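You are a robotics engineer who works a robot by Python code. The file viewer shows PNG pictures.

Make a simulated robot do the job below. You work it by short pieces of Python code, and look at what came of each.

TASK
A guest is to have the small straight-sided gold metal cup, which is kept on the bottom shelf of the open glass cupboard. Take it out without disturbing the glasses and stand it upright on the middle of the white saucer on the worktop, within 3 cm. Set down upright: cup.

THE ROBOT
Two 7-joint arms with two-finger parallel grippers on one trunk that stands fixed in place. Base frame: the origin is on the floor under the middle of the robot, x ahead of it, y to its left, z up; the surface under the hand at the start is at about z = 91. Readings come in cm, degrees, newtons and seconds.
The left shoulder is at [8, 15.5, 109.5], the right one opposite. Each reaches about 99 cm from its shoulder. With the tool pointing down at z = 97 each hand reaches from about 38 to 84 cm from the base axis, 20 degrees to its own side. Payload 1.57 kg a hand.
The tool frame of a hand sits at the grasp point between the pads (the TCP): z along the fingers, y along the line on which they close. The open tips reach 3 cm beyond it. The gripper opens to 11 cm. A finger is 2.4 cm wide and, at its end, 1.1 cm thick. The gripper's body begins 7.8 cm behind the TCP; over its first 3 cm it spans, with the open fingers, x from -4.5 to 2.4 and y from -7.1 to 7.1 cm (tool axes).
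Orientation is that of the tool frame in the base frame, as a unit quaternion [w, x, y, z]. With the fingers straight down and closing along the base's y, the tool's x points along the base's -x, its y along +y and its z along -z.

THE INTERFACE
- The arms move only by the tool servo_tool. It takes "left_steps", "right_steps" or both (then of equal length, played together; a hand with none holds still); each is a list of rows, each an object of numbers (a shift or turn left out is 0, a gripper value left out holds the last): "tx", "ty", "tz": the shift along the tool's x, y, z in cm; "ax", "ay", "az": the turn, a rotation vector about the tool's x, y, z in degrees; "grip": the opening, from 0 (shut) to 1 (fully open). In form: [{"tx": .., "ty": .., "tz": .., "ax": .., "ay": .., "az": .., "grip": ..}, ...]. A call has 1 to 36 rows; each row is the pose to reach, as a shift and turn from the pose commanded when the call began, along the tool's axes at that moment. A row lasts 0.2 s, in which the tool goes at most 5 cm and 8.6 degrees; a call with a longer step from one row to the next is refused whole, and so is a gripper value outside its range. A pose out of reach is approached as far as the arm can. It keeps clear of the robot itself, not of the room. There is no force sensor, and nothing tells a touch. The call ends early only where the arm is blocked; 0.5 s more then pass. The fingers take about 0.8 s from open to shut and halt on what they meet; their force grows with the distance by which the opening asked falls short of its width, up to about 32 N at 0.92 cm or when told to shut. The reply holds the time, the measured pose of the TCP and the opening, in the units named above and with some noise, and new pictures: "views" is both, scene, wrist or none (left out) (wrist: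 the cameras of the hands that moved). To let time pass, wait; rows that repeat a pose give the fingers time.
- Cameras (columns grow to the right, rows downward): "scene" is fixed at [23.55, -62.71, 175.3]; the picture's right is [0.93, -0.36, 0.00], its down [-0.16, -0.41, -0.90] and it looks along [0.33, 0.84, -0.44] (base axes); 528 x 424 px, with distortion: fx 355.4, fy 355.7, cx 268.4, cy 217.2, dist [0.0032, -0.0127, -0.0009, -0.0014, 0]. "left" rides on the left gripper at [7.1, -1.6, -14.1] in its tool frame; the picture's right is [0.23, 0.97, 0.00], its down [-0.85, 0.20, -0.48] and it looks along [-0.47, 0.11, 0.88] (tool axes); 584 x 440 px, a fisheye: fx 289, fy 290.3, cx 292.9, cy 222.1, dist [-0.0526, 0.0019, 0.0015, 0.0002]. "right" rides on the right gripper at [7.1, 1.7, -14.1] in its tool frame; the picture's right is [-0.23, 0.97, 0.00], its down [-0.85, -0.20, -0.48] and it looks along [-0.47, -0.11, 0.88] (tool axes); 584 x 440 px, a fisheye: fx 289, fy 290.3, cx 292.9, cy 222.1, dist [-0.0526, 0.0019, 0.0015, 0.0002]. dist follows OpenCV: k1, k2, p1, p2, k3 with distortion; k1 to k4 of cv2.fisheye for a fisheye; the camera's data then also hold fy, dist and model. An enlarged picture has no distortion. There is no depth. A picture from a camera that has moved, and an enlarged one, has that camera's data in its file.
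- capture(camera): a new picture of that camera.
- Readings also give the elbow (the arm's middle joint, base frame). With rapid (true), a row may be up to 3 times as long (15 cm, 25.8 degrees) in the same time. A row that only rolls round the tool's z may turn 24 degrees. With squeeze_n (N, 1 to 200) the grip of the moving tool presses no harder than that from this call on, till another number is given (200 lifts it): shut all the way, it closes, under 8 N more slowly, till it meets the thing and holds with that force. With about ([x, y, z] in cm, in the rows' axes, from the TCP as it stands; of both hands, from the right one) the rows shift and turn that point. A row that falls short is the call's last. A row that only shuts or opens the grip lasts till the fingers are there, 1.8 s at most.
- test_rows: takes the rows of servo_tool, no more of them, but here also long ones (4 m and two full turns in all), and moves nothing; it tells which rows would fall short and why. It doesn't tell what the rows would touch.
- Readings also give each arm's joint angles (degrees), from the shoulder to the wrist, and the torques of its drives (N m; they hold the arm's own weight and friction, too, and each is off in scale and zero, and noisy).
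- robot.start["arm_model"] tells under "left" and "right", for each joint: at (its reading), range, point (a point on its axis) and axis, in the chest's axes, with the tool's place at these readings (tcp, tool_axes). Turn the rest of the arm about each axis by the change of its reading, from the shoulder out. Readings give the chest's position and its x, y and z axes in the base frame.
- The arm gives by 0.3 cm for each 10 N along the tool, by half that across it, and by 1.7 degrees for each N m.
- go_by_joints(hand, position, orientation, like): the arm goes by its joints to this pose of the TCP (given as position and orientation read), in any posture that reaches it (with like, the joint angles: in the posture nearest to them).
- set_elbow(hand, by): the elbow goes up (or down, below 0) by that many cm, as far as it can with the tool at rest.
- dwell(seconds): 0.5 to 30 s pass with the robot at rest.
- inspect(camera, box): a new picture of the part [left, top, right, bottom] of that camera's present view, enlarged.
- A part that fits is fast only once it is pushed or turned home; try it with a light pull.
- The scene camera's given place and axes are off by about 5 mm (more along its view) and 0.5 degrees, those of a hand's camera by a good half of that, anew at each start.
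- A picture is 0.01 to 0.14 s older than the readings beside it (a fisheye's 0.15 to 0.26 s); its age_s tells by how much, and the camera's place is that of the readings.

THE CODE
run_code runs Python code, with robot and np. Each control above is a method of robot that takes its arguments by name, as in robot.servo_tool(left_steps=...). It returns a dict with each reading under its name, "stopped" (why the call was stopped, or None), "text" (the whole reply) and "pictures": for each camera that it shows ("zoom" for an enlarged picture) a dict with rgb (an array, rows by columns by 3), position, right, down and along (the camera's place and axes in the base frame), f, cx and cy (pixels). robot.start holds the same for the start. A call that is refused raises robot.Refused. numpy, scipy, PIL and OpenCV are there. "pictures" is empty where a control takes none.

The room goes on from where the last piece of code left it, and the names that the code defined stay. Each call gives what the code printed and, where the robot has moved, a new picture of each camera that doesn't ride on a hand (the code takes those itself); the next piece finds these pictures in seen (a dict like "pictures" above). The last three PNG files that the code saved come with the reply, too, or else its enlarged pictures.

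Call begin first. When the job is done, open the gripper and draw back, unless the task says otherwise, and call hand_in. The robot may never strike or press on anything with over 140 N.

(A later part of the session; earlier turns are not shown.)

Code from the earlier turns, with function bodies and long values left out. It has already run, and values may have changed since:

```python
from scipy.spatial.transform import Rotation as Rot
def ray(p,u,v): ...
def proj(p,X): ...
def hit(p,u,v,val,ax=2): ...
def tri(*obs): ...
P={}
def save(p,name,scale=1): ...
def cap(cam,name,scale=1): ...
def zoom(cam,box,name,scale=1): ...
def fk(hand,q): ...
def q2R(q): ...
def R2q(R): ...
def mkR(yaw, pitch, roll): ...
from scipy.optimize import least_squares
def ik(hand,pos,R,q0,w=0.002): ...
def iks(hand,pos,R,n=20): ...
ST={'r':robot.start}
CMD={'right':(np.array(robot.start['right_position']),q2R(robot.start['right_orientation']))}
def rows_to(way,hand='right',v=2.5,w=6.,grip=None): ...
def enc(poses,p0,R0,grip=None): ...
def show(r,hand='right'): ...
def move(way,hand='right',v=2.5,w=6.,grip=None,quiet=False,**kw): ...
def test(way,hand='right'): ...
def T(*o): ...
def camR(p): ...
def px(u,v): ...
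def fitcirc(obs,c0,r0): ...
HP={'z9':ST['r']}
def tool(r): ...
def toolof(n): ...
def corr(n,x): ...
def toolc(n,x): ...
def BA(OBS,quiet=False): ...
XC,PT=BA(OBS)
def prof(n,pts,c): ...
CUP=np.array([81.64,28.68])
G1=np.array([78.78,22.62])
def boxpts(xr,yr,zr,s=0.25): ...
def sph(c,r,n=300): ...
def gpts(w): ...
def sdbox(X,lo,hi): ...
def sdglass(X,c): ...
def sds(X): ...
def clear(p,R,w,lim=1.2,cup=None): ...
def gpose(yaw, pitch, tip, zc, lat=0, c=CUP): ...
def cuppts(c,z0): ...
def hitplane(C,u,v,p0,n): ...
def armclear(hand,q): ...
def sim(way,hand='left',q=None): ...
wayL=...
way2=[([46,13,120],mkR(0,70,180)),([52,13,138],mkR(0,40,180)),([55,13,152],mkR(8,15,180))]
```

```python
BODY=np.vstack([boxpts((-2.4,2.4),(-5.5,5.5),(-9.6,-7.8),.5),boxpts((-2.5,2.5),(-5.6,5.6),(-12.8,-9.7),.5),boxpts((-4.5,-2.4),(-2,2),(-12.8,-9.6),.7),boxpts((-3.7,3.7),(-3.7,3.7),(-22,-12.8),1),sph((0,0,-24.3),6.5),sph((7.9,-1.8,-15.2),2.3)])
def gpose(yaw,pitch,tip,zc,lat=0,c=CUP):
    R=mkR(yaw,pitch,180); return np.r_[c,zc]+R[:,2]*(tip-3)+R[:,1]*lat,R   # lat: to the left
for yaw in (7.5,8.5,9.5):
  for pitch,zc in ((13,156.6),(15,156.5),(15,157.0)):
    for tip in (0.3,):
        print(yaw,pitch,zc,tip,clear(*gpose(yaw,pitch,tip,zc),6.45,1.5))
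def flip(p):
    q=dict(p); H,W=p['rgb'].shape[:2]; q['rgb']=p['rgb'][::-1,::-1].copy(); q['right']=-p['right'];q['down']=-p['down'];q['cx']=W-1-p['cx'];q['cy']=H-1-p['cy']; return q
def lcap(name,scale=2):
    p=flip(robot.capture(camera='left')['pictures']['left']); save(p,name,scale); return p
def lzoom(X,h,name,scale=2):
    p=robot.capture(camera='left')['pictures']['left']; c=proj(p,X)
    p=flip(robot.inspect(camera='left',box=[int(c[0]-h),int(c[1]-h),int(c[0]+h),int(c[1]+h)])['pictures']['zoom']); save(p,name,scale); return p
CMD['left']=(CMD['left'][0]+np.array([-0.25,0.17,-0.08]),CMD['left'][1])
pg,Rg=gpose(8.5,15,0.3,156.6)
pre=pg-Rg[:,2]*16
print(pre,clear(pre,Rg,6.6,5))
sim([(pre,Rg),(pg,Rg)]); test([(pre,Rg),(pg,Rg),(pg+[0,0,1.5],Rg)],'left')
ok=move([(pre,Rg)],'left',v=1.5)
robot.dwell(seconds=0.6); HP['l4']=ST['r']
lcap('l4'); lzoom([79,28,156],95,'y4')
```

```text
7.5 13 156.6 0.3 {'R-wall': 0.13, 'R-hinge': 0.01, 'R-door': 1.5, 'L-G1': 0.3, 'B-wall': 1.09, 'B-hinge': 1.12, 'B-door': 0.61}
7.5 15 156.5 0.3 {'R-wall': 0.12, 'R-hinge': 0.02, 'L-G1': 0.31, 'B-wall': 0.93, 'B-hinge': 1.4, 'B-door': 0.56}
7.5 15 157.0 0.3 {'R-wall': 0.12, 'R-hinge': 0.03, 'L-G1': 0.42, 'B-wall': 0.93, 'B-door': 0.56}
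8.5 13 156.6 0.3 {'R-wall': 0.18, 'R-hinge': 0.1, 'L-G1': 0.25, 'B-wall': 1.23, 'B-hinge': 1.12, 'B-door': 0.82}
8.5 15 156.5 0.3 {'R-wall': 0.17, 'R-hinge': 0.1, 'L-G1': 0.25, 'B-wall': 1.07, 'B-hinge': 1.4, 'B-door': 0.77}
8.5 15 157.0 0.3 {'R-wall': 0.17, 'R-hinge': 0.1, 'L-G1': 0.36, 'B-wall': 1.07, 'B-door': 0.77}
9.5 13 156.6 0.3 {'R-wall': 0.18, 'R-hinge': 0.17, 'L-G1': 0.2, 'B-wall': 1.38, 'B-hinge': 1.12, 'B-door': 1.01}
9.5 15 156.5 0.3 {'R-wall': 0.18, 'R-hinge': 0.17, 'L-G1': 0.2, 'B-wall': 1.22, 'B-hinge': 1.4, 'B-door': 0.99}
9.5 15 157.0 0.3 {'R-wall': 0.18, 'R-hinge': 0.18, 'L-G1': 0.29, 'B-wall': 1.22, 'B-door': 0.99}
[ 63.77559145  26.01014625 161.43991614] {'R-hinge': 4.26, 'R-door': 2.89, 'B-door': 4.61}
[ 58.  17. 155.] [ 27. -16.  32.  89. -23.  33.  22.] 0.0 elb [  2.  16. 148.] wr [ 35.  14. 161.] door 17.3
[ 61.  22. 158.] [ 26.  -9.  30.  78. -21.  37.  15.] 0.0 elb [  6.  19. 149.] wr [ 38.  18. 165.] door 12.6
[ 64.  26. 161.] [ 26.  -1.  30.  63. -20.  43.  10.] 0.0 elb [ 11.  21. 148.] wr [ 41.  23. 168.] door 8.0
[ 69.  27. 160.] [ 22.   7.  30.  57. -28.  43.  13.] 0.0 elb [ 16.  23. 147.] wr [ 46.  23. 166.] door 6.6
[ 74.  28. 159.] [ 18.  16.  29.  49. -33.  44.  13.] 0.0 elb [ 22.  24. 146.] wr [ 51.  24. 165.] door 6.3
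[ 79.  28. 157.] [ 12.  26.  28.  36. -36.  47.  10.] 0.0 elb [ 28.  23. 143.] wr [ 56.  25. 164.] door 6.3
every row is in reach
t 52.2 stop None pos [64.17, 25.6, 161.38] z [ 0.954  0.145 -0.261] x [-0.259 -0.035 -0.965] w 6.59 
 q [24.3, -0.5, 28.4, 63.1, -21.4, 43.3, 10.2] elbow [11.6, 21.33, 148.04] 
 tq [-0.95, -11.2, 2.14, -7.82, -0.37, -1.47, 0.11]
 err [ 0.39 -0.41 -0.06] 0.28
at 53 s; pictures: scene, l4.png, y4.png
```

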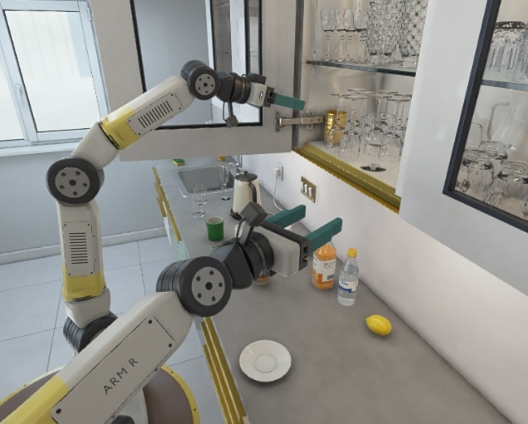

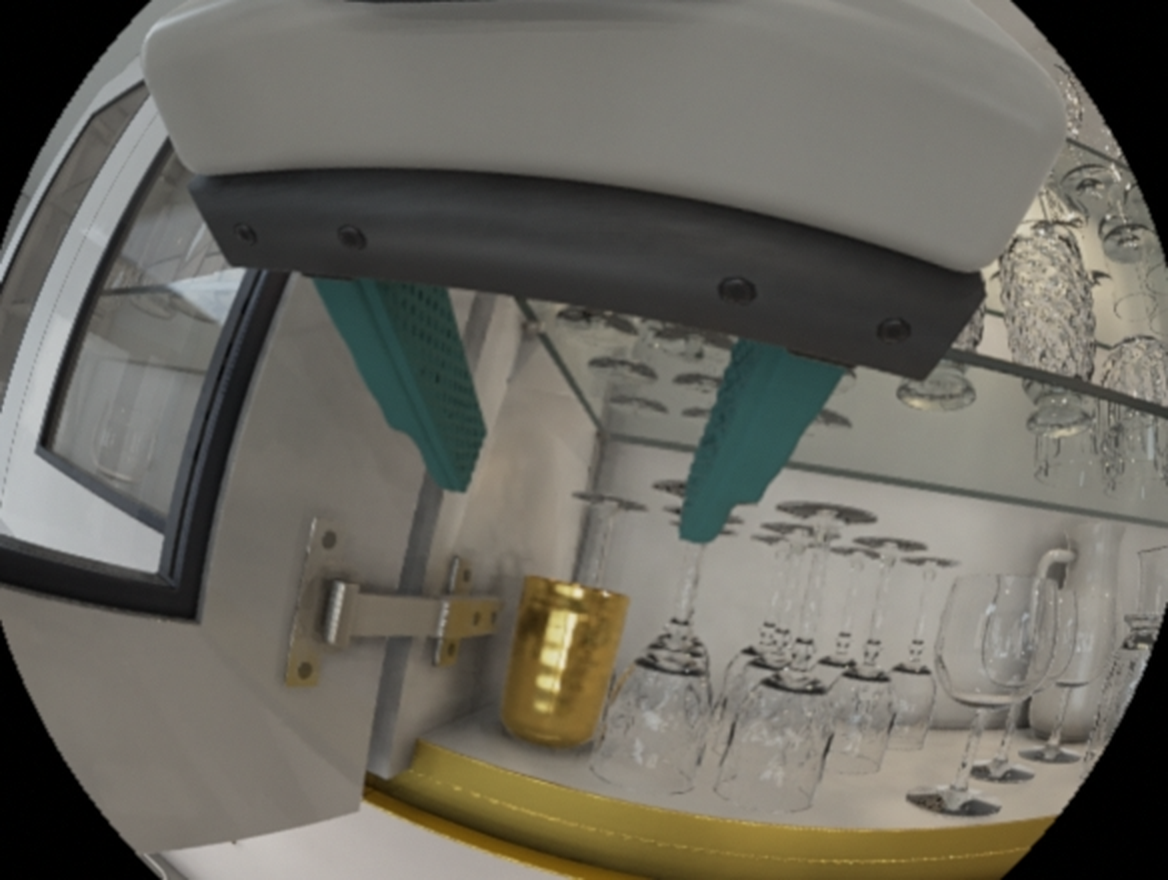

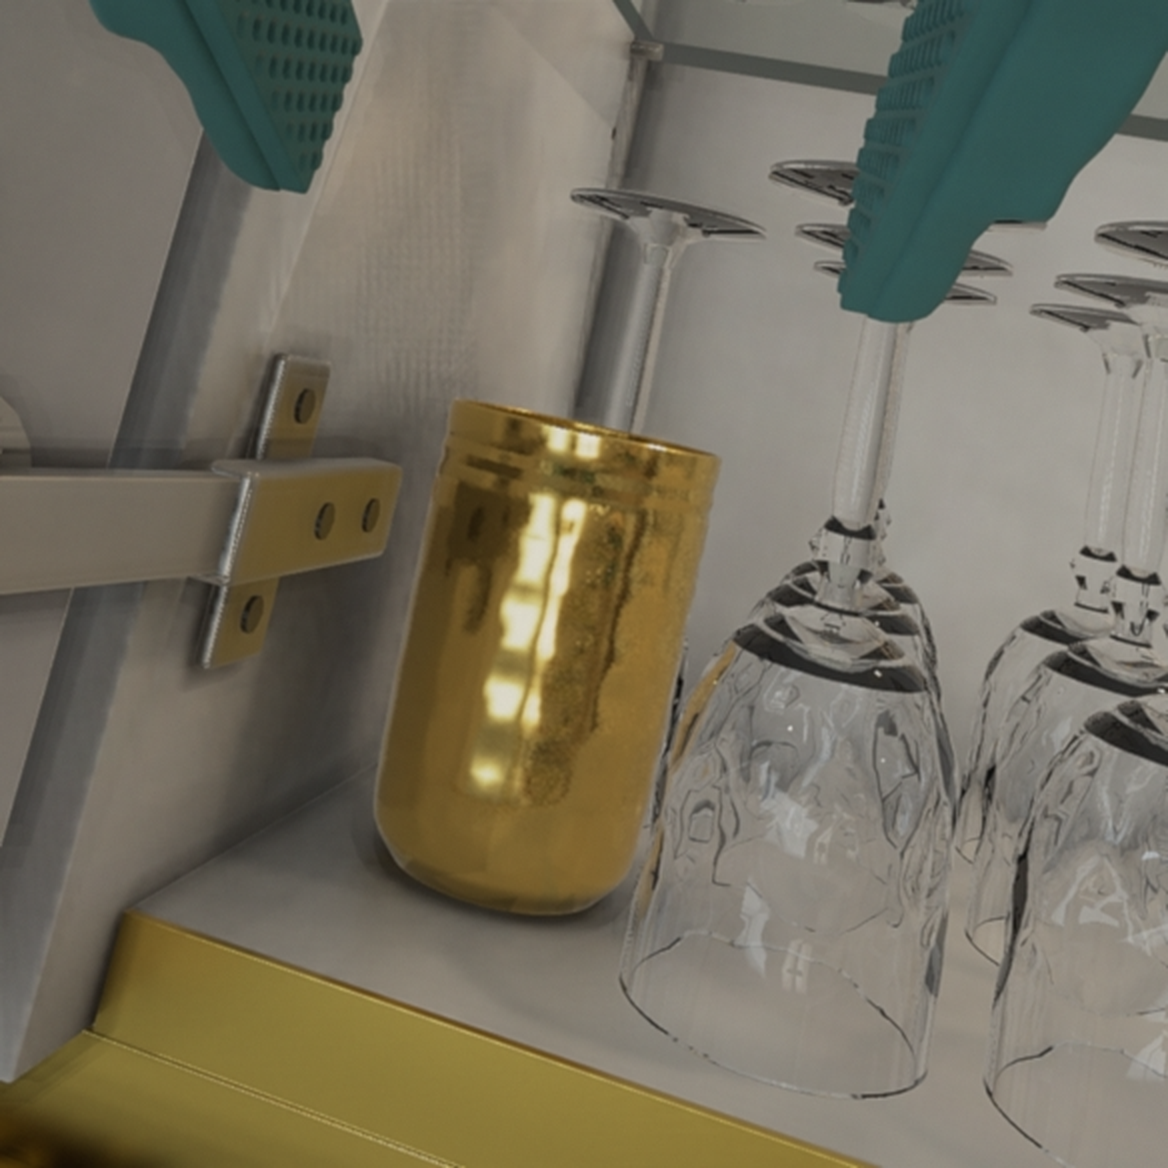

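```python
def lread(n=5):
    ps=[];Rs=[]
    for i in range(n):
        r=robot.dwell(seconds=0.5); ps.append(r['left_position']);Rs.append(q2R(r['left_orientation']))
    ST['r']=r
    return np.mean(ps,0),Rot.from_matrix(np.array(Rs)).mean().as_matrix(),np.std(ps,0),r
tp,tR,sd,r=lread(8); print(tp.round(2),sd.round(2),tR[:,2].round(4),tR[:,0].round(4),'cmd',CMD['left'][0].round(2),r['left_width'])
p=lcap('l4b'); t1,R1=np.array(r['left_position']),q2R(r['left_orientation'])
print(R1.T@(p['position']-t1),(R1.T@camR(p)).T.round(4), tR.T@(p['position']-tp), P['y4']['position'],p['position'])
LCp=R1.T@(p['position']-t1); LCR=R1.T@camR(p)
lzoom([70,31,155],70,'y4b')
zoom('scene',[205,55,355,175],'zz4',2)
```

```text
[ 64.18  25.6  161.36] [0. 0. 0.] [ 0.9551  0.1448 -0.2585] [-0.2562 -0.0347 -0.966 ] cmd [ 63.78  26.01 161.44] 6.59
[  7.16101043  -1.46973767 -14.21252971] [[-2.275e-01 -9.739e-01  7.000e-04]
 [ 8.563e-01 -1.997e-01  4.765e-01]
 [-4.638e-01  1.090e-01  8.793e-01]] [  7.16101043  -1.46973767 -14.21252971] [ 48.99  21.84 158.11] [ 48.99  21.84 158.11]
at 57 s; pictures: scene, l4b.png, y4b.png, zz4.png
```

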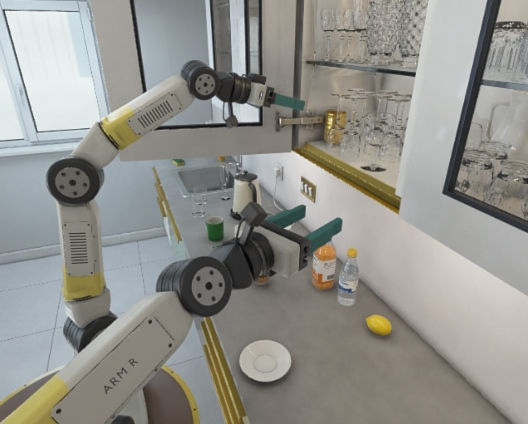

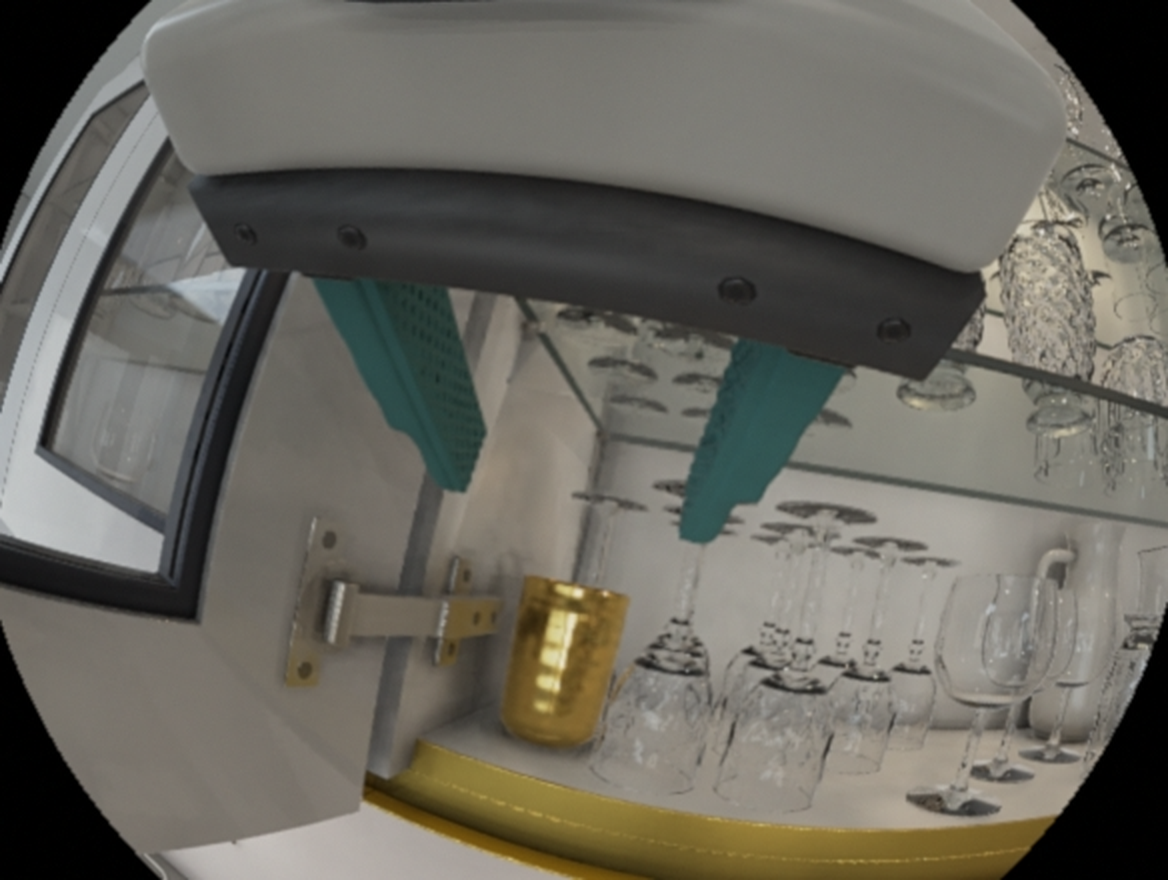

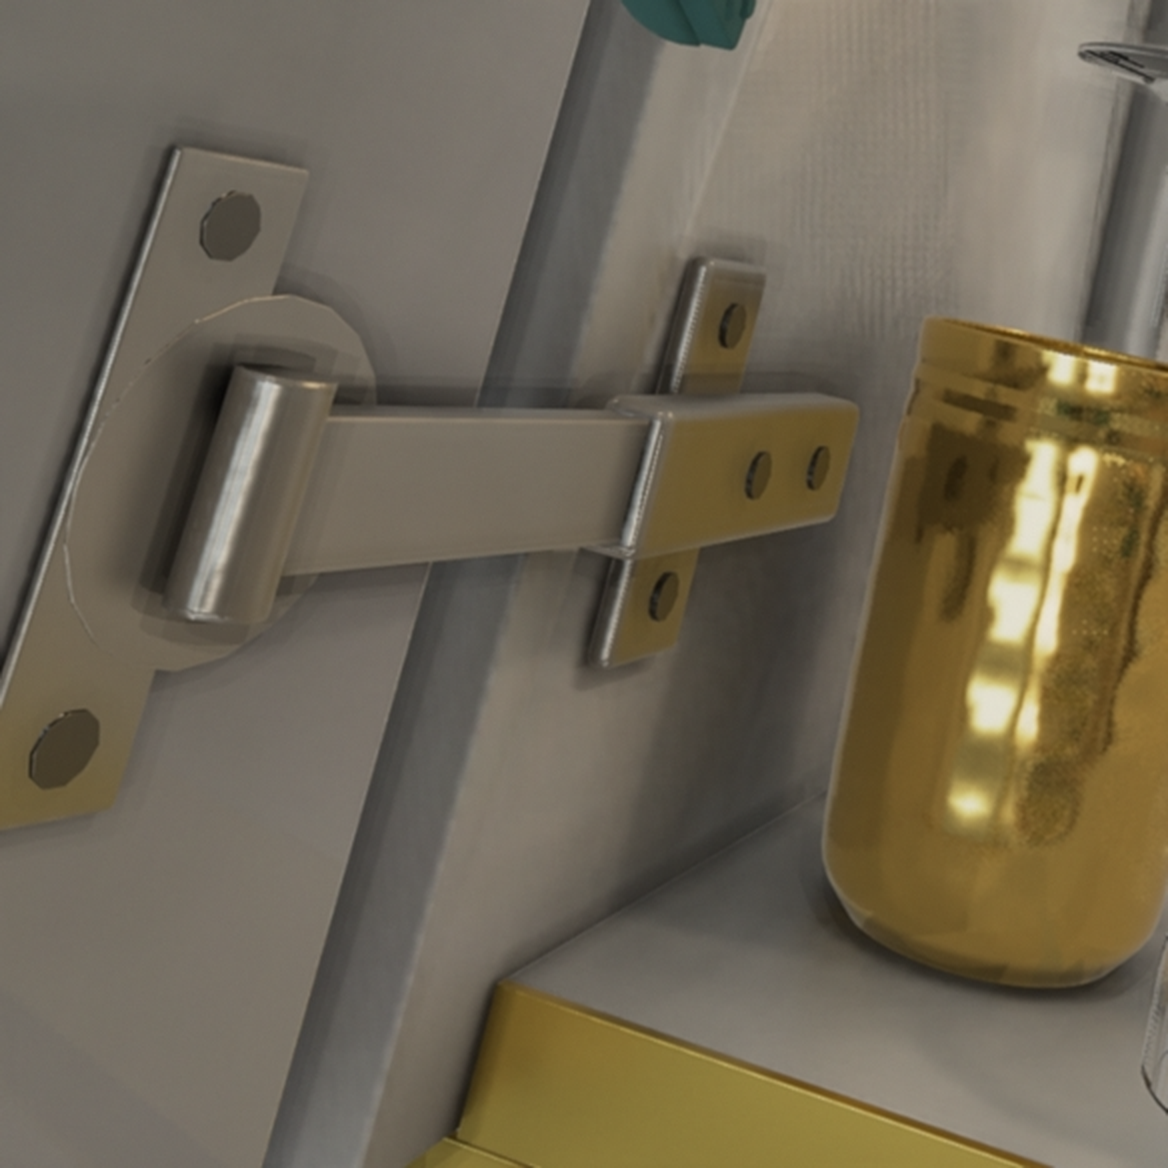

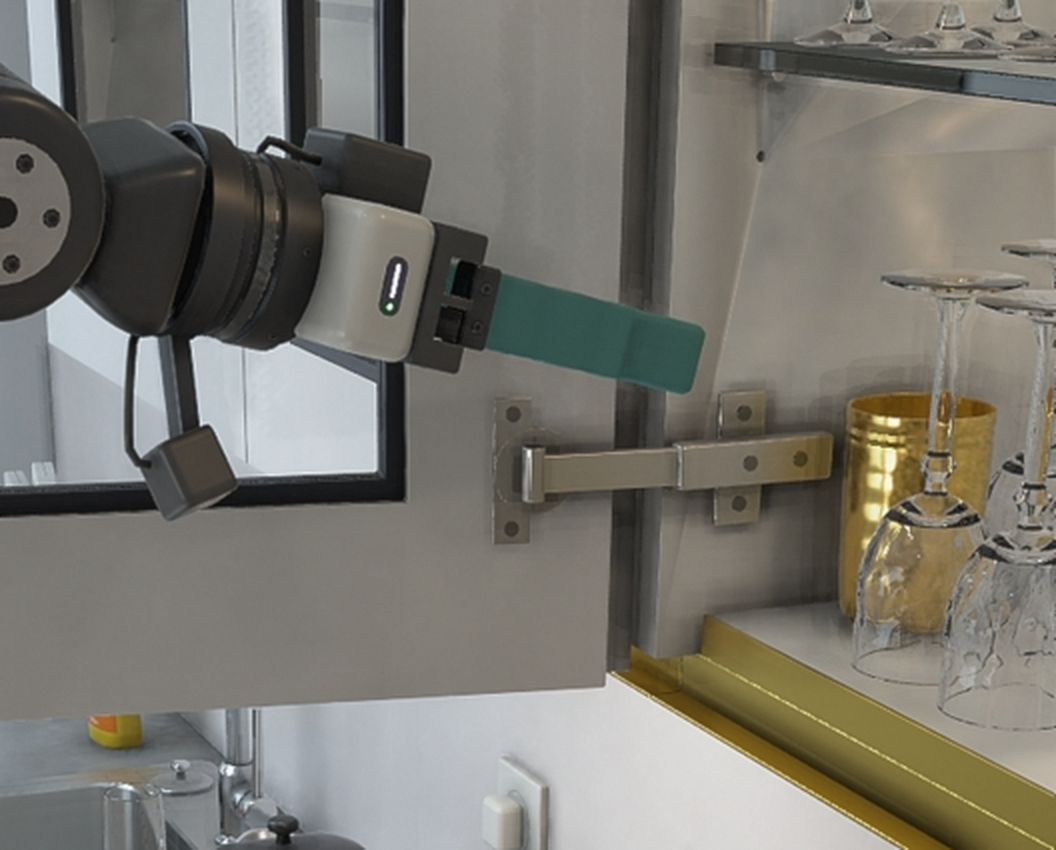

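```python
LV={}  # view group -> list of (picture, landmark, u, v)
LV[4]=[('y4','A',305,406),('y4','B',252,612),('y4','C',325,520),('y4','D',371,515),('y4','shelfc',128,910),('y4','holeB',614,132),('y4','G1',846,553),('y4','G2',1136,597),('y4','G0foot',668,213),('y4','hingeEndTop',401,468),('y4','wallfront',14,1082),
('y4b','A',733,326),('y4b','B',665,596),('y4b','C',759,474),('y4b','D',819,468),('y4b','doorT',230,226),('y4b','doorB',64,748),('y4b','shelfc',500,981),('l4','doorglass',199,622),('l4','doorcorner',360,811)]
SIL={4:[('y4',453,405),('y4',719,460)]}
def lcam(n,t,R,d):
    p=dict(P[n]); Rc=R@LCR; p['position']=t+R@LCp+Rc@d[:3]; p['right'],p['down'],p['along']=(Rc@Rot.from_rotvec(np.radians(d[3:6])).as_matrix()).T
    return p
def ltool(n):
    R=camR(P[n])@LCR.T; return P[n]['position']-R@LCp,R
def axd(C,u,v,c):
    o,d=ray(C,*px(u,v)); t=((np.array(c)-o[:2])@d[:2])/(d[:2]@d[:2]); X=o+t*d
    return float(np.linalg.norm(X[:2]-c)),float(X[2])
def LFIT():
    gs=list(LV)
    def poses(x):
        out={}
        for i,g in enumerate(gs):
            t,R=ltool(LV[g][0][0]); e=x[9+6*i:15+6*i]; out[g]=(t+e[:3],R@Rot.from_rotvec(np.radians(e[3:])).as_matrix())
        return out
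    def f(x):
        d=x[:6]; res=[d/0.3,(x[6:9]-[1.15,3.3,2.9])/[.1,.1,.1],x[9:]/np.tile([.3,.3,.3,.35,.35,.35],len(gs))]
        I=np.eye(3);z=np.zeros(3)
        a,c,b=4.57,2.52,-8.64
        for s_,uv in zip([[2.4,a,b],[2.4,c,b],[2.4,-c,b],[2.4,-a,b]],[(245,234),(351,237),(737,290),(893,330)]): res.append((proj(lcam('l4',z,I,d),s_)-px(*uv))/1.5)
        res.append((proj(lcam('y4',z,I,d),x[6:9])-px(304,193))/1.5); res.append((proj(lcam('y4',z,I,d),x[6:9]*[1,-1,1])-px(841,307))/1.5)
        for g,(t,R) in poses(x).items():
            for n,k,u,v in LV[g]:
                C=lcam(n,t,R,d); dist=np.linalg.norm(PT[k]-t)+14
                res.append((proj(C,PT[k])-px(u,v))/(P[n]['f']*(0.05 if k in 'ABCD' or k=='G1' else 0.15)/dist))
        return np.concatenate(res)
    s=least_squares(f,np.r_[np.zeros(6),1.15,3.3,2.9,np.zeros(6*len(gs))],loss='soft_l1')
    x=s.x; print('mount',x[:6].round(2),'tip',x[6:9].round(2)); print(x[9:].reshape(-1,6).round(2)); print('res',s.fun[9+6*len(gs):].round(1))
    return x[:6],poses(x)
def ypr(R):
    z=R[:,2]; yaw=np.degrees(np.arctan2(z[1],z[0]));pit=-np.degrees(np.arcsin(z[2])); rl=np.degrees(Rot.from_matrix(mkR(yaw,pit,180).T@R).as_rotvec()[2]); return np.round([yaw,pit,rl],2)
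LD,LP=LFIT(); t,R=LP[4]; print(t.round(2),ypr(R),'cmd',CMD['left'][0].round(2),ypr(CMD['left'][1]))
C=lcam('y4',t,R,LD)
print('cup',[np.round(axd(C,u,v,CUP),2) for u,v in [(453,405),(719,460),(418,580),(690,620),(378,770),(655,780)]])
print('G1',[np.round(axd(C,u,v,G1),2) for u,v in [(620,980),(927,1075),(650,850),(950,850),(843,440),(883,445)]])
```

```text
mount [0.26 0.47 0.63 0.27 0.15 0.4 ] tip [1.26 3.37 2.91]
[[-0.03  0.09  0.01 -0.3  -0.13  0.59]]
res [-0.  -0.1 -0.2  0.1  0.   0.2 -0.1  0.   0.3 -0.1  0.  -0.1 -0.4 -0.5
  0.6  0.6  0.  -0.3  0.  -0.6  0.4  0.4 -0.5  0.1 -0.7  0.6 10.   6.4
 -0.3  0.1  0.3  0.2 -2.2 -0.7 -0.4 -0.3  0.3  0.1  0.1 -0.   0.  -0.5
 -0.3  0.1  0.6  0.2  0.7  0.6  0.1  0.6 -0.5 -0.4]
[ 64.15  25.69 161.37] [ 8.93 14.85  0.91] cmd [ 63.78  26.01 161.44] [ 8.5 15.   0. ]
cup [array([  3.03, 156.89]), array([  3. , 156.9]), array([  2.96, 153.17]), array([  2.97, 153.53]), array([  2.93, 149.34]), array([  2.83, 150.29])]
G1 [array([  2.82, 147.75]), array([  2.68, 147.7 ]), array([  2.69, 149.94]), array([  2.58, 151.25]), array([  0.38, 157.85]), array([  0.39, 157.92])]
at 57 s; pictures: none, as the robot has not moved
```

```python
LV[4]=[o for o in LV[4] if o[1]!='G2']
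LD,LP=LFIT(); t,R=LP[4]; print(t.round(2),ypr(R))
CMD['left']=(t,R)
pg,Rg=gpose(8.5,15,0.3,156.7)
p7=pg-Rg[:,2]*7; print(p7,clear(p7,Rg,6.6,3))
ok=move([(pg-Rg[:,2]*14,Rg),(p7,Rg)],'left',v=0.8)
r=robot.dwell(seconds=0.6); HP['l5']=r; print(ypr(q2R(r['left_orientation'])))
lcap('l5'); lzoom([78,28,155],110,'y5')
zoom('scene',[235,65,365,170],'zz5',2)
```

```text
mount [0.26 0.47 0.63 0.26 0.15 0.39] tip [1.26 3.37 2.91]
[[ 0.    0.13  0.03 -0.23 -0.12  0.46]]
res [-0.  -0.1 -0.2  0.1  0.   0.3 -0.1  0.   0.3 -0.2  0.  -0.  -0.3 -0.6
  0.5  0.6  0.1 -0.3  0.1 -0.6  0.2  0.5 -0.3  0.  -0.4  1.2 -0.1  0.2
  0.3  0.2 -2.4 -0.6 -0.2 -0.4  0.2  0.1  0.2  0.   0.1 -0.4 -0.2  0.
  0.4  0.2  0.6  0.6 -0.   0.6 -0.7 -0.4]
[ 64.19  25.74 161.39] [ 8.86 14.86  0.75]
[ 72.37343514  27.2951026  159.21054474] {'R-wall': 1.1, 'R-hinge': 0.88, 'R-door': 1.49, 'L-G1': 2.24, 'B-door': 2.23}
t 59.7 stop None pos [72.25, 27.47, 159.34] z [ 0.956  0.141 -0.258] x [-0.254 -0.045 -0.966] w 6.59 
 q [19.2, 11.8, 28.2, 52.6, -30.0, 43.1, 12.8] elbow [19.21, 23.62, 146.41] 
 tq [-1.35, -15.89, 2.87, -7.37, -0.22, -1.49, 0.07]
 err [-0.12  0.17  0.13] 0.45
[ 8.36 14.94 -0.46]
at 60 s; pictures: scene, l5.png, y5.png, zz5.png
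```

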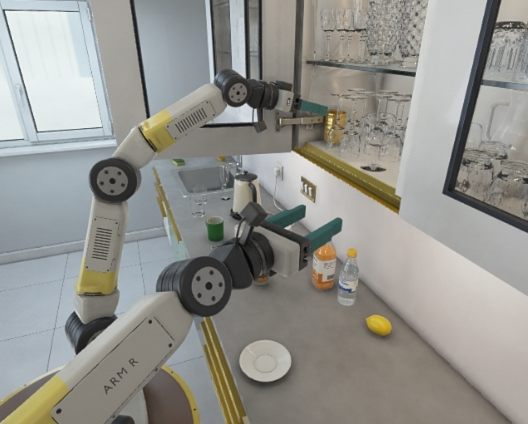

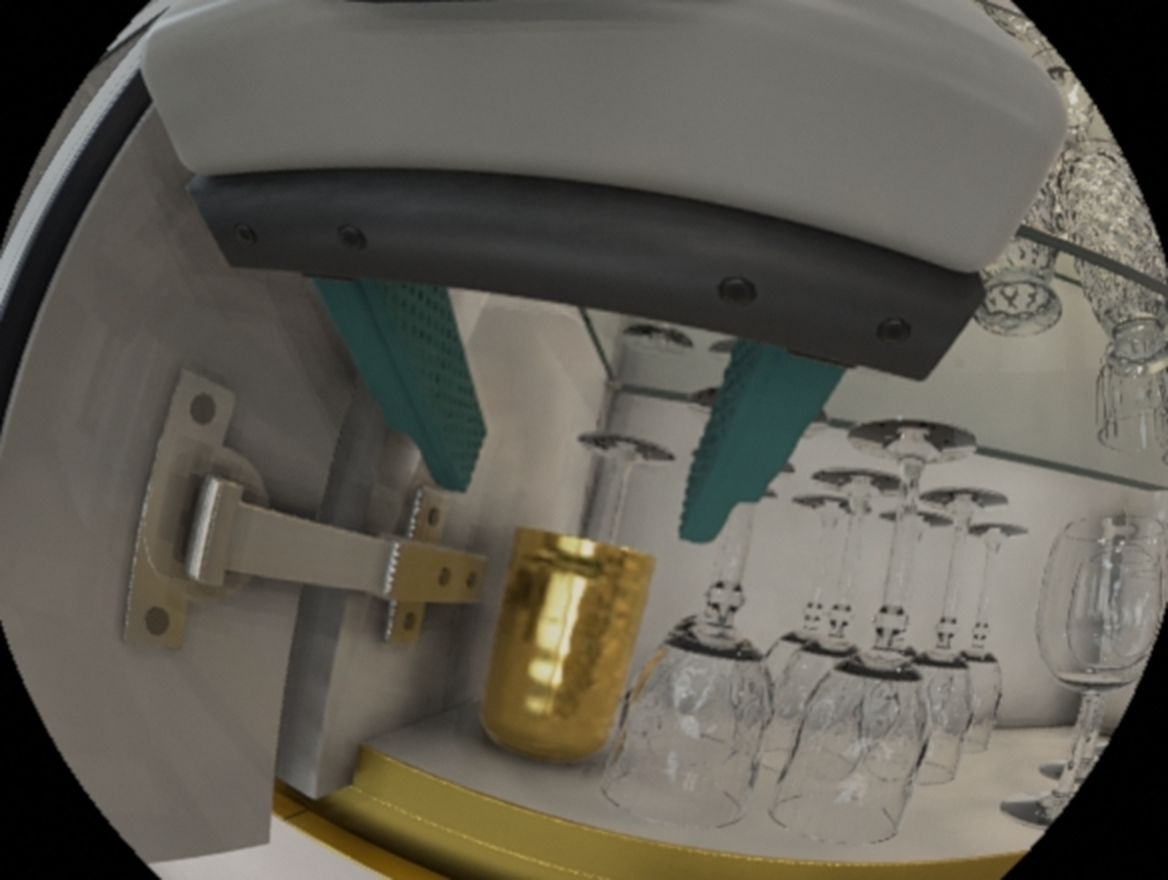

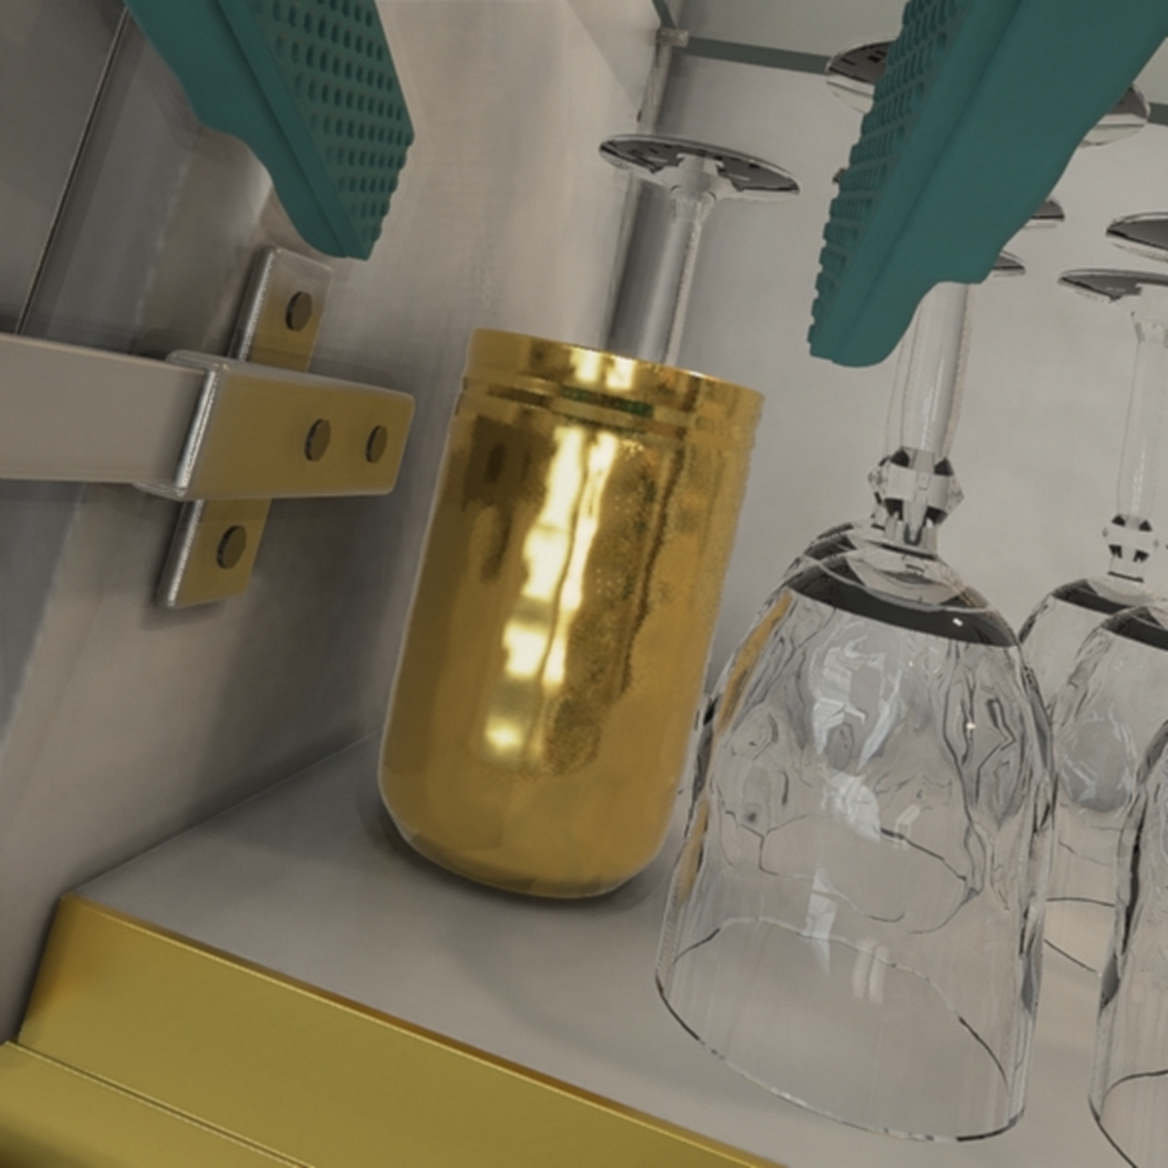

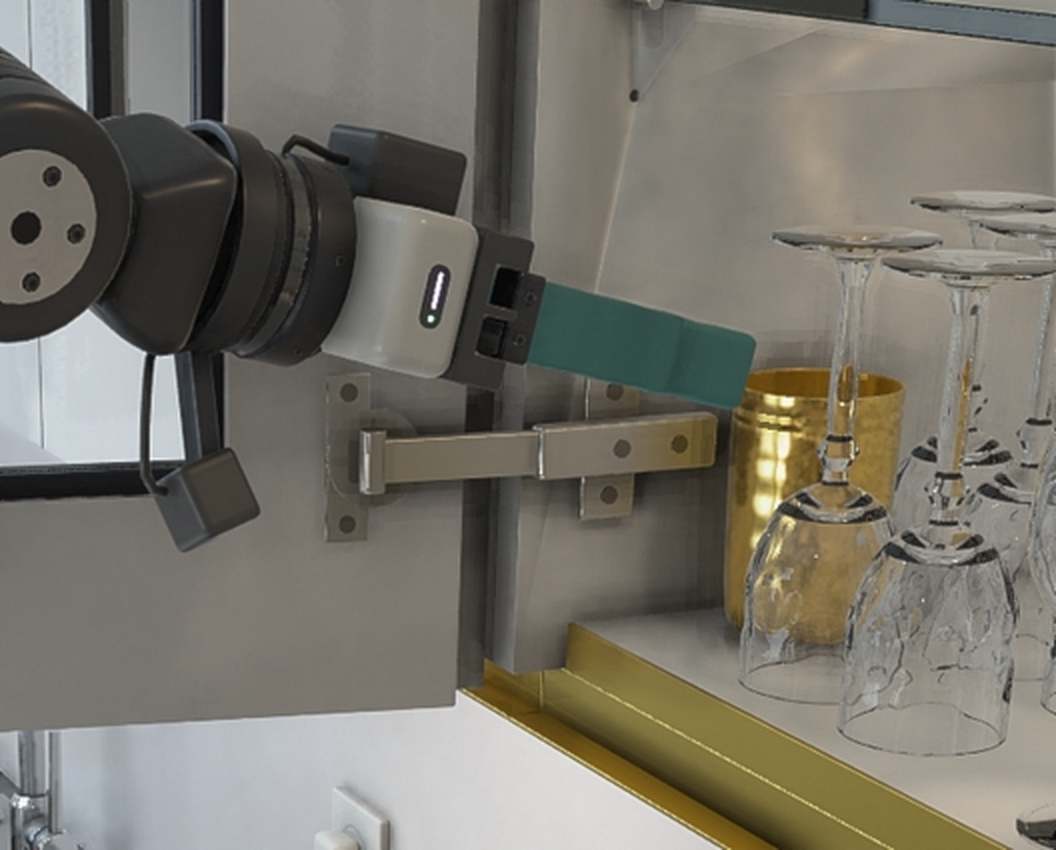

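```python
LV[5]=[('y5','A',300,311),('y5','B',232,547),('y5','C',318,440),('y5','D',377,443),('y5','shelfc',64,895),('y5','holeB',640,117),('y5','G1',916,486),('y5','G0foot',700,165),('y5','hingeEndTop',414,398),
('l5','doorT',203,408),('l5','doorB',157,621),('l5','doorcorner',268,842),('l5','G2',891,622),('l5','G2foot',912,438)]
LD,LP=LFIT()
for g in LP: print(g,LP[g][0].round(2),ypr(LP[g][1]))
t,R=LP[5]; C=lcam('y5',t,R,LD)
print('cup',[np.round(axd(C,u,v,CUP),2).tolist() for u,v in [(472,332),(764,395),(432,520),(725,560),(380,760),(685,770)]])
print('G1',[np.round(axd(C,u,v,G1),2).tolist() for u,v in [(656,975),(1025,1115),(690,800),(1055,800),(910,360),(964,365),(868,478),(963,494)]])
def rel(t,R,X): return (R.T@(np.array(X)-t)).round(2)
print('cup in tool',rel(t,R,[*CUP,156.7]),'stem',rel(t,R,[*G1,157.5]))
# finger outline in the tool frame, at the lower face x=1.26
Ct=lcam('y5',np.zeros(3),np.eye(3),LD)
for nm,pts in (('right finger',[(809,353),(885,358),(905,330),(925,293),(986,280),(1010,240),(1080,150),(1160,55)]),('left finger',[(368,259),(315,250),(278,200),(240,140),(198,120),(165,60),(128,0)])):
    print(nm,[hit(Ct,*px(u,v),1.2,0).round(2).tolist()[1:] for u,v in pts])
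Cs=corr('zz5',XC); print('scene check tip',proj(Cs,t+R@np.array([0,-3.3-1.0,3.0]))*2+.5)
```

```text
mount [0.25 0.48 0.62 0.31 0.18 0.51] tip [1.26 3.37 2.9 ]
[[ 0.01  0.13  0.01 -0.22 -0.09  0.37]
 [-0.28  0.24  0.03 -0.35 -0.06  0.3 ]]
res [-0.   0.1 -0.2  0.3 -0.   0.2 -0.1 -0.2  0.4  0.1  0.2 -0.2 -0.3 -0.6
  0.5  0.6  0.1 -0.3  0.1 -0.6  0.2  0.5 -0.3  0.1 -0.4  1.1 -0.1  0.2
  0.3  0.2 -2.4 -0.6 -0.2 -0.3  0.2  0.2  0.2  0.   0.1 -0.4 -0.3 -0.
  0.4  0.2  0.6  0.6 -0.   0.6 -0.7 -0.4 -0.7 -0.5  0.3 -0.3  0.1 -0.6
  0.  -0.2  0.8  0.6 -0.3 -0.5  0.2  2.2 -0.3  0.5  0.3  0.3 -0.7 -0.
 -0.2 -0.1  0.5  0.  -1.3  0.2 -0.1  0.2]
4 [ 64.19  25.73 161.37] [ 8.84 14.89  0.66]
5 [ 72.18  27.48 159.31] [ 8.7  14.77  0.02]
cup [[3.07, 156.97], [3.01, 156.98], [2.97, 153.26], [2.83, 153.73], [2.87, 148.88], [2.8, 149.91]]
G1 [[2.83, 147.8], [2.68, 147.71], [2.79, 150.32], [2.61, 151.82], [0.44, 157.91], [0.44, 157.99], [0.83, 155.82], [0.71, 155.9]]
cup in tool [ 0.09 -0.24  9.88] stem [ 0.27 -5.8   6.06]
right finger [[-3.36, 3.05], [-4.38, 2.61], [-4.4, 1.43], [-4.36, 0.11], [-4.91, -0.61], [-4.85, -1.73], [-4.89, -3.81], [-4.95, -5.46]]
left finger [[3.39, 3.01], [4.26, 3.11], [4.42, 1.42], [4.48, -0.31], [4.94, -0.65], [4.88, -2.07], [4.88, -3.25]]
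scene check tip [749.24182494 372.43898944]
at 60 s; pictures: none, as the robot has not moved
```

```python
FIN=np.vstack([boxpts((-1.22,1.22),(0,1.1),(-0.4,3)),boxpts((-1.32,1.32),(0,1.58),(-7.8,-0.4))])
def grip(g,hand='left',n=3,**kw):
    r=robot.servo_tool(**{hand+'_steps':[{'grip':float(g)}]*n},**kw); ST['r']=r; print('width',r[hand+'_width'],r['stopped']); return r
grip(0.52); grip(6.4/11.0)
CMD['left']=(t,R)
CUP=np.array([81.64,28.71])
pg,Rg=gpose(8.5,15,0.3,156.7,0.03,CUP)
print(clear(pg,Rg,6.4,1.5))
ok=move([(pg-Rg[:,2]*6,Rg),(pg-Rg[:,2]*3,Rg)],'left',v=0.4)
r=robot.dwell(seconds=0.6); HP['l6']=r; print(ypr(q2R(r['left_orientation'])))
lcap('l6'); lzoom([79,28,155],120,'y6')
zoom('scene',[270,80,370,160],'zz6',2)
```

```text
width 5.68 None
width 6.4 None
{'R-wall': 0.14, 'R-hinge': 0.02, 'L-G1': 0.35, 'B-wall': 1.04, 'B-door': 0.72}
t 65.6 stop None pos [76.18, 27.9, 158.2] z [ 0.955  0.133 -0.265] x [-0.261 -0.046 -0.964] w 6.4 
 q [15.4, 19.2, 27.6, 43.5, -32.5, 45.6, 11.5] elbow [24.1, 24.08, 144.59] 
 tq [-2.38, -17.88, 2.72, -7.56, -0.4, -1.49, 0.09]
 err [-0.01 -0.03  0.02] 0.77
[ 7.94 15.36 -0.57]
at 66 s; pictures: scene, l6.png, y6.png, zz6.png
```

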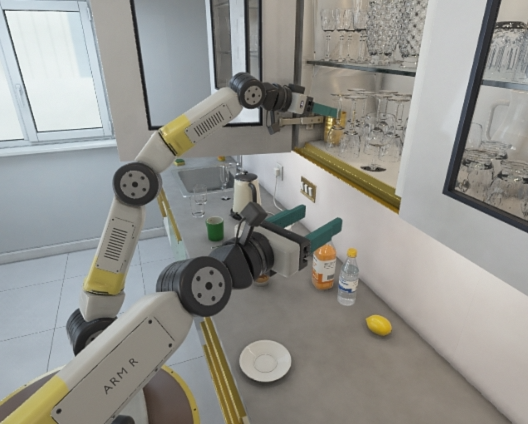

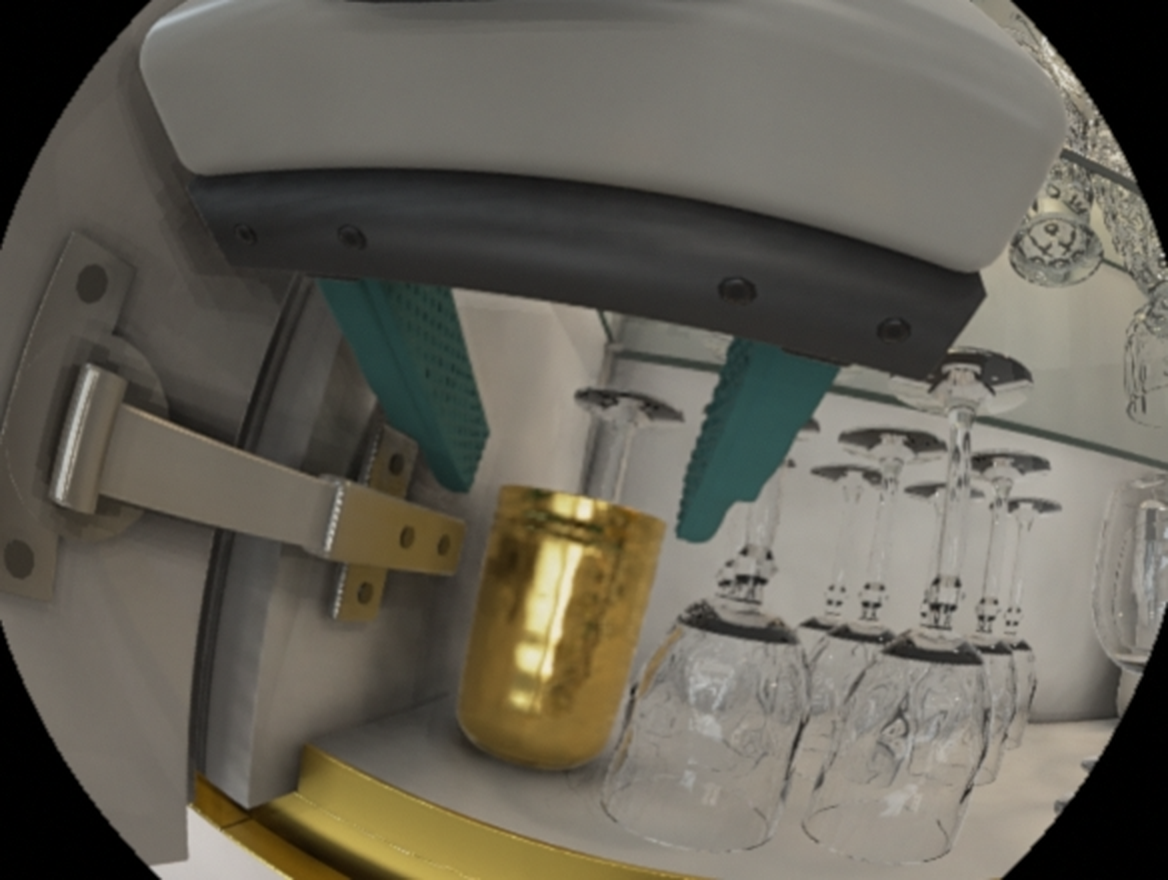

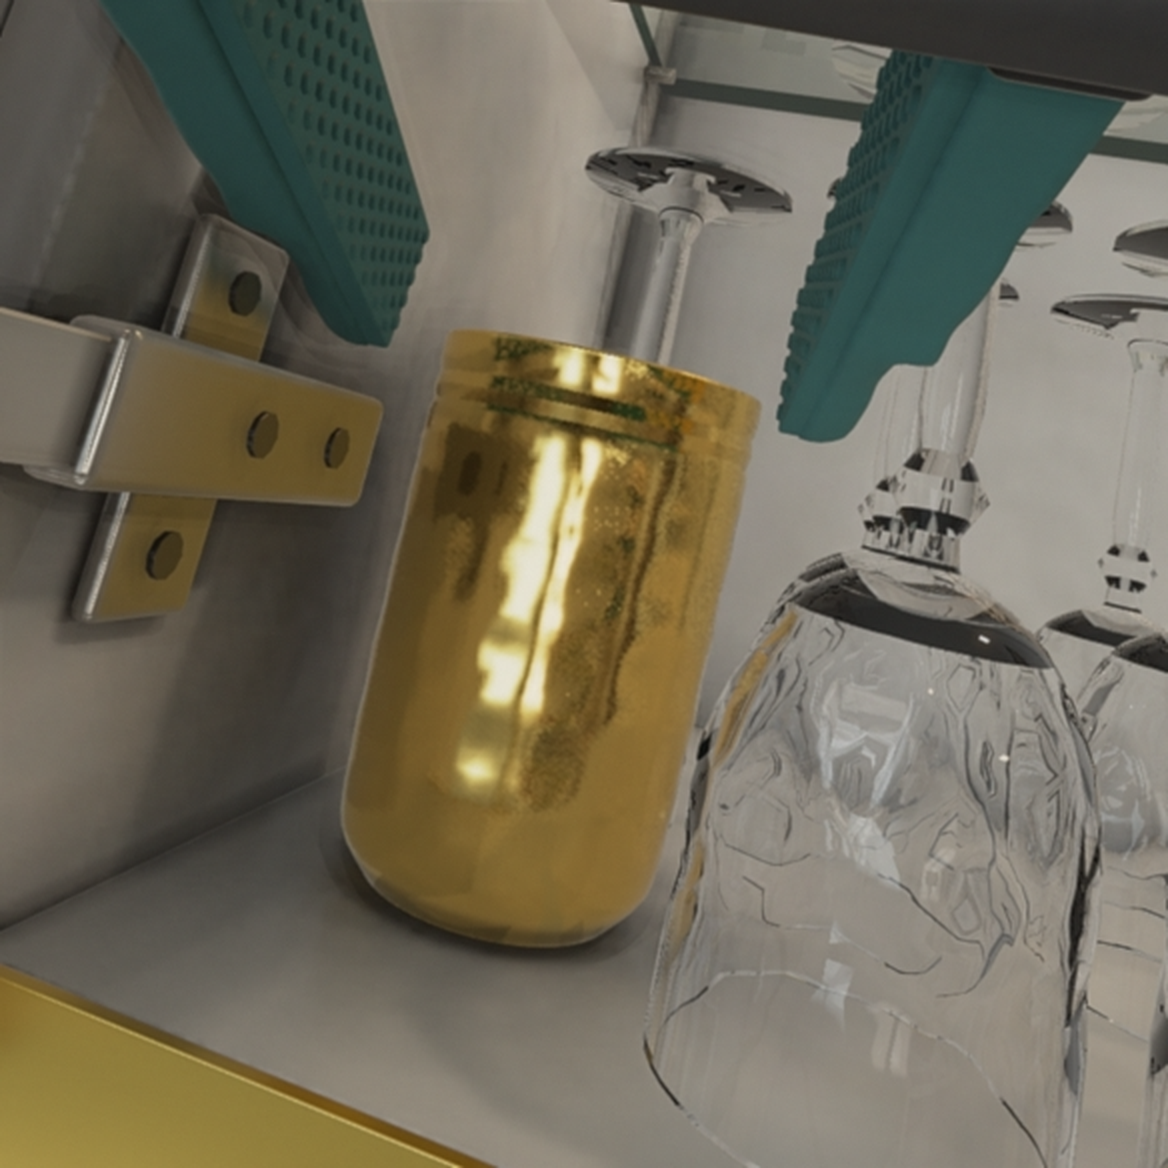

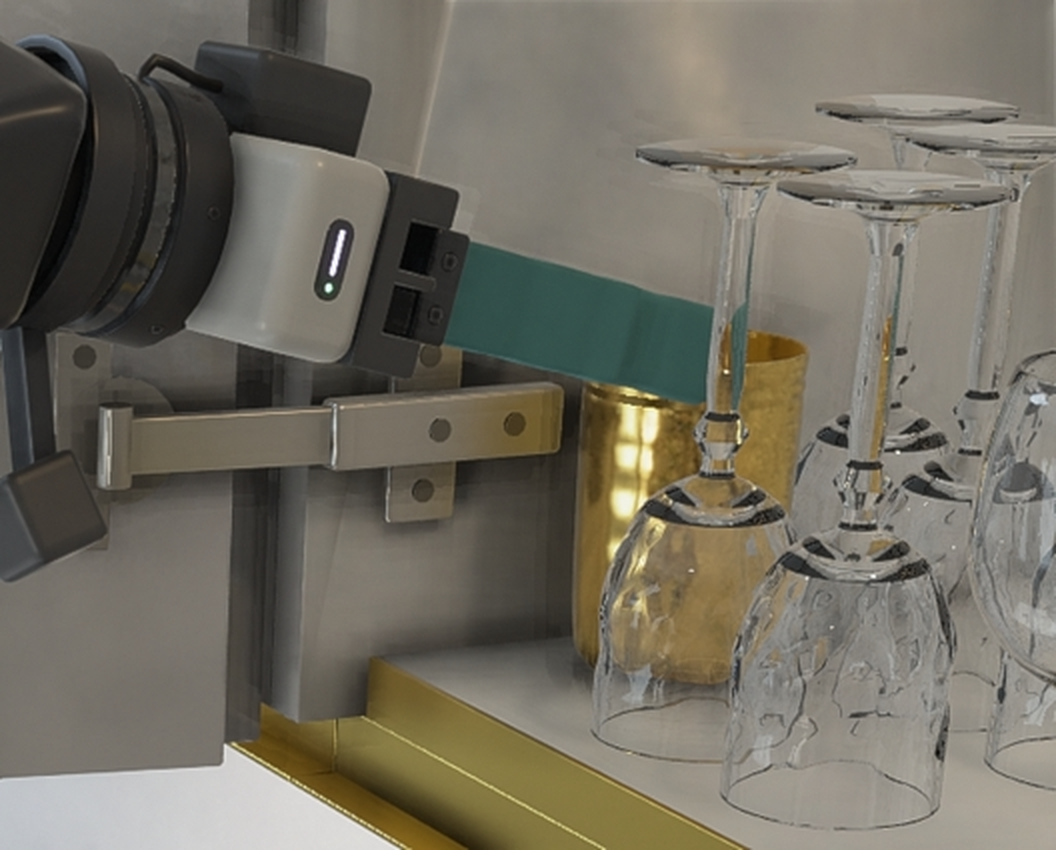

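```python
LV[6]=[('y6','A',245,293),('y6','B',165,555),('y6','C',263,434),('y6','D',337,447),('y6','G1',940,496),('y6','G0foot',689,182),('y6','hingeEndTop',382,402),
('l6','doorT',91,284),('l6','doorB',19,559),('l6','shelfc',305,744),('l6','doorcorner',187,860),('l6','G2',943,598),('l6','G2foot',966,383)]
LD,LP=LFIT()
for g in LP: print(g,LP[g][0].round(2),ypr(LP[g][1]))
t,R=LP[6]; C=lcam('y6',t,R,LD); print('cmd',CMD['left'][0].round(2))
print('cup',[np.round(axd(C,u,v,CUP),2).tolist() for u,v in [(448,334),(761,402),(402,540),(718,600),(343,810),(667,825)]])
print('G1',[np.round(axd(C,u,v,G1),2).tolist() for u,v in [(644,1040),(680,860),(1101,860),(923,420),(978,425),(892,487),(990,505)]])
print('cup in tool',rel(t,R,[*CUP,156.7]),'stem',rel(t,R,[*G1,157.5]))
print(clear(t,R,6.4,1.5),clear(t+R[:,2]*3,R,6.4,1.5))
```

```text
mount [0.25 0.48 0.62 0.3  0.18 0.59] tip [1.26 3.37 2.9 ]
[[ 0.01  0.12  0.02 -0.2  -0.11  0.31]
 [-0.27  0.24  0.03 -0.32 -0.07  0.24]
 [-0.19  0.26  0.01 -0.21  0.05  0.2 ]]
res [-0.1  0.3 -0.2  0.4 -0.   0.1 -0.2 -0.3  0.5  0.2  0.3 -0.3 -0.3 -0.6
  0.5  0.6  0.1 -0.3  0.1 -0.6  0.2  0.5 -0.3  0.  -0.4  1.1 -0.1  0.2
  0.3  0.2 -2.4 -0.6 -0.3 -0.3  0.3  0.2  0.2  0.   0.1 -0.4 -0.3  0.
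  0.4  0.2  0.6  0.6 -0.   0.6 -0.6 -0.4 -0.7 -0.5  0.3 -0.3  0.1 -0.6
  0.  -0.2  0.8  0.6 -0.3 -0.5  0.2  2.2 -0.3  0.5  0.3  0.3 -0.8 -0.
 -0.2 -0.1  0.5  0.  -1.3  0.2 -0.1  0.1 -0.2 -0.6  0.1 -0.   0.3 -0.2
  0.4 -0.2 -0.5  1.5  0.   0.8  0.3  0.4 -0.9 -0.4 -0.8  0.2  0.3  0.1
  0.6 -0.3 -0.1 -0.1 -1.1 -0.2]
4 [ 64.19  25.72 161.38] [ 8.83 14.87  0.6 ]
5 [ 72.18  27.48 159.31] [ 8.68 14.75 -0.05]
6 [ 76.19  28.02 158.32] [ 8.29 15.26 -0.34]
cmd [ 76.19  27.93 158.18]
cup [[3.05, 157.0], [3.0, 157.03], [2.95, 153.21], [2.88, 153.41], [2.8, 148.68], [2.73, 149.61]]
G1 [[2.84, 147.8], [2.8, 150.09], [2.6, 151.69], [0.41, 156.91], [0.38, 156.99], [0.7, 155.83], [0.7, 155.86]]
cup in tool [ 0.12 -0.11  5.73] stem [ 0.35 -5.72  1.94]
{'R-wall': 0.47, 'R-hinge': 0.16, 'R-door': 1.36, 'L-G1': 0.96, 'B-door': 0.97} {'R-wall': 0.05, 'R-hinge': -0.06, 'R-door': 1.49, 'L-G1': 0.47, 'B-wall': 0.98, 'B-door': 0.58}
at 66 s; pictures: none, as the robot has not moved
```

```python
CMD['left']=(t,R)
pg,Rg=gpose(8.5,15,0.3,156.7,0.05,CUP)
ok=move([(pg-Rg[:,2]*1.2,Rg)],'left',v=0.25)
r=robot.dwell(seconds=0.6); HP['l7']=r; print(ypr(q2R(r['left_orientation'])))
lcap('l7'); lzoom([80,28,155],120,'y7')
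zoom('scene',[270,80,370,160],'zz7',2)
```

```text
t 68.1 stop None pos [77.93, 27.71, 157.47] z [ 0.955  0.137 -0.262] x [-0.259 -0.038 -0.965] w 6.4 
 q [13.6, 22.1, 27.0, 40.4, -34.0, 45.8, 11.1] elbow [25.84, 23.64, 143.69] 
 tq [-2.24, -19.52, 2.57, -7.1, -0.32, -1.46, 0.09]
 err [ 0.02 -0.49 -0.24] 0.35
[ 8.25 15.17 -0.13]
at 69 s; pictures: scene, l7.png, y7.png, zz7.png
```

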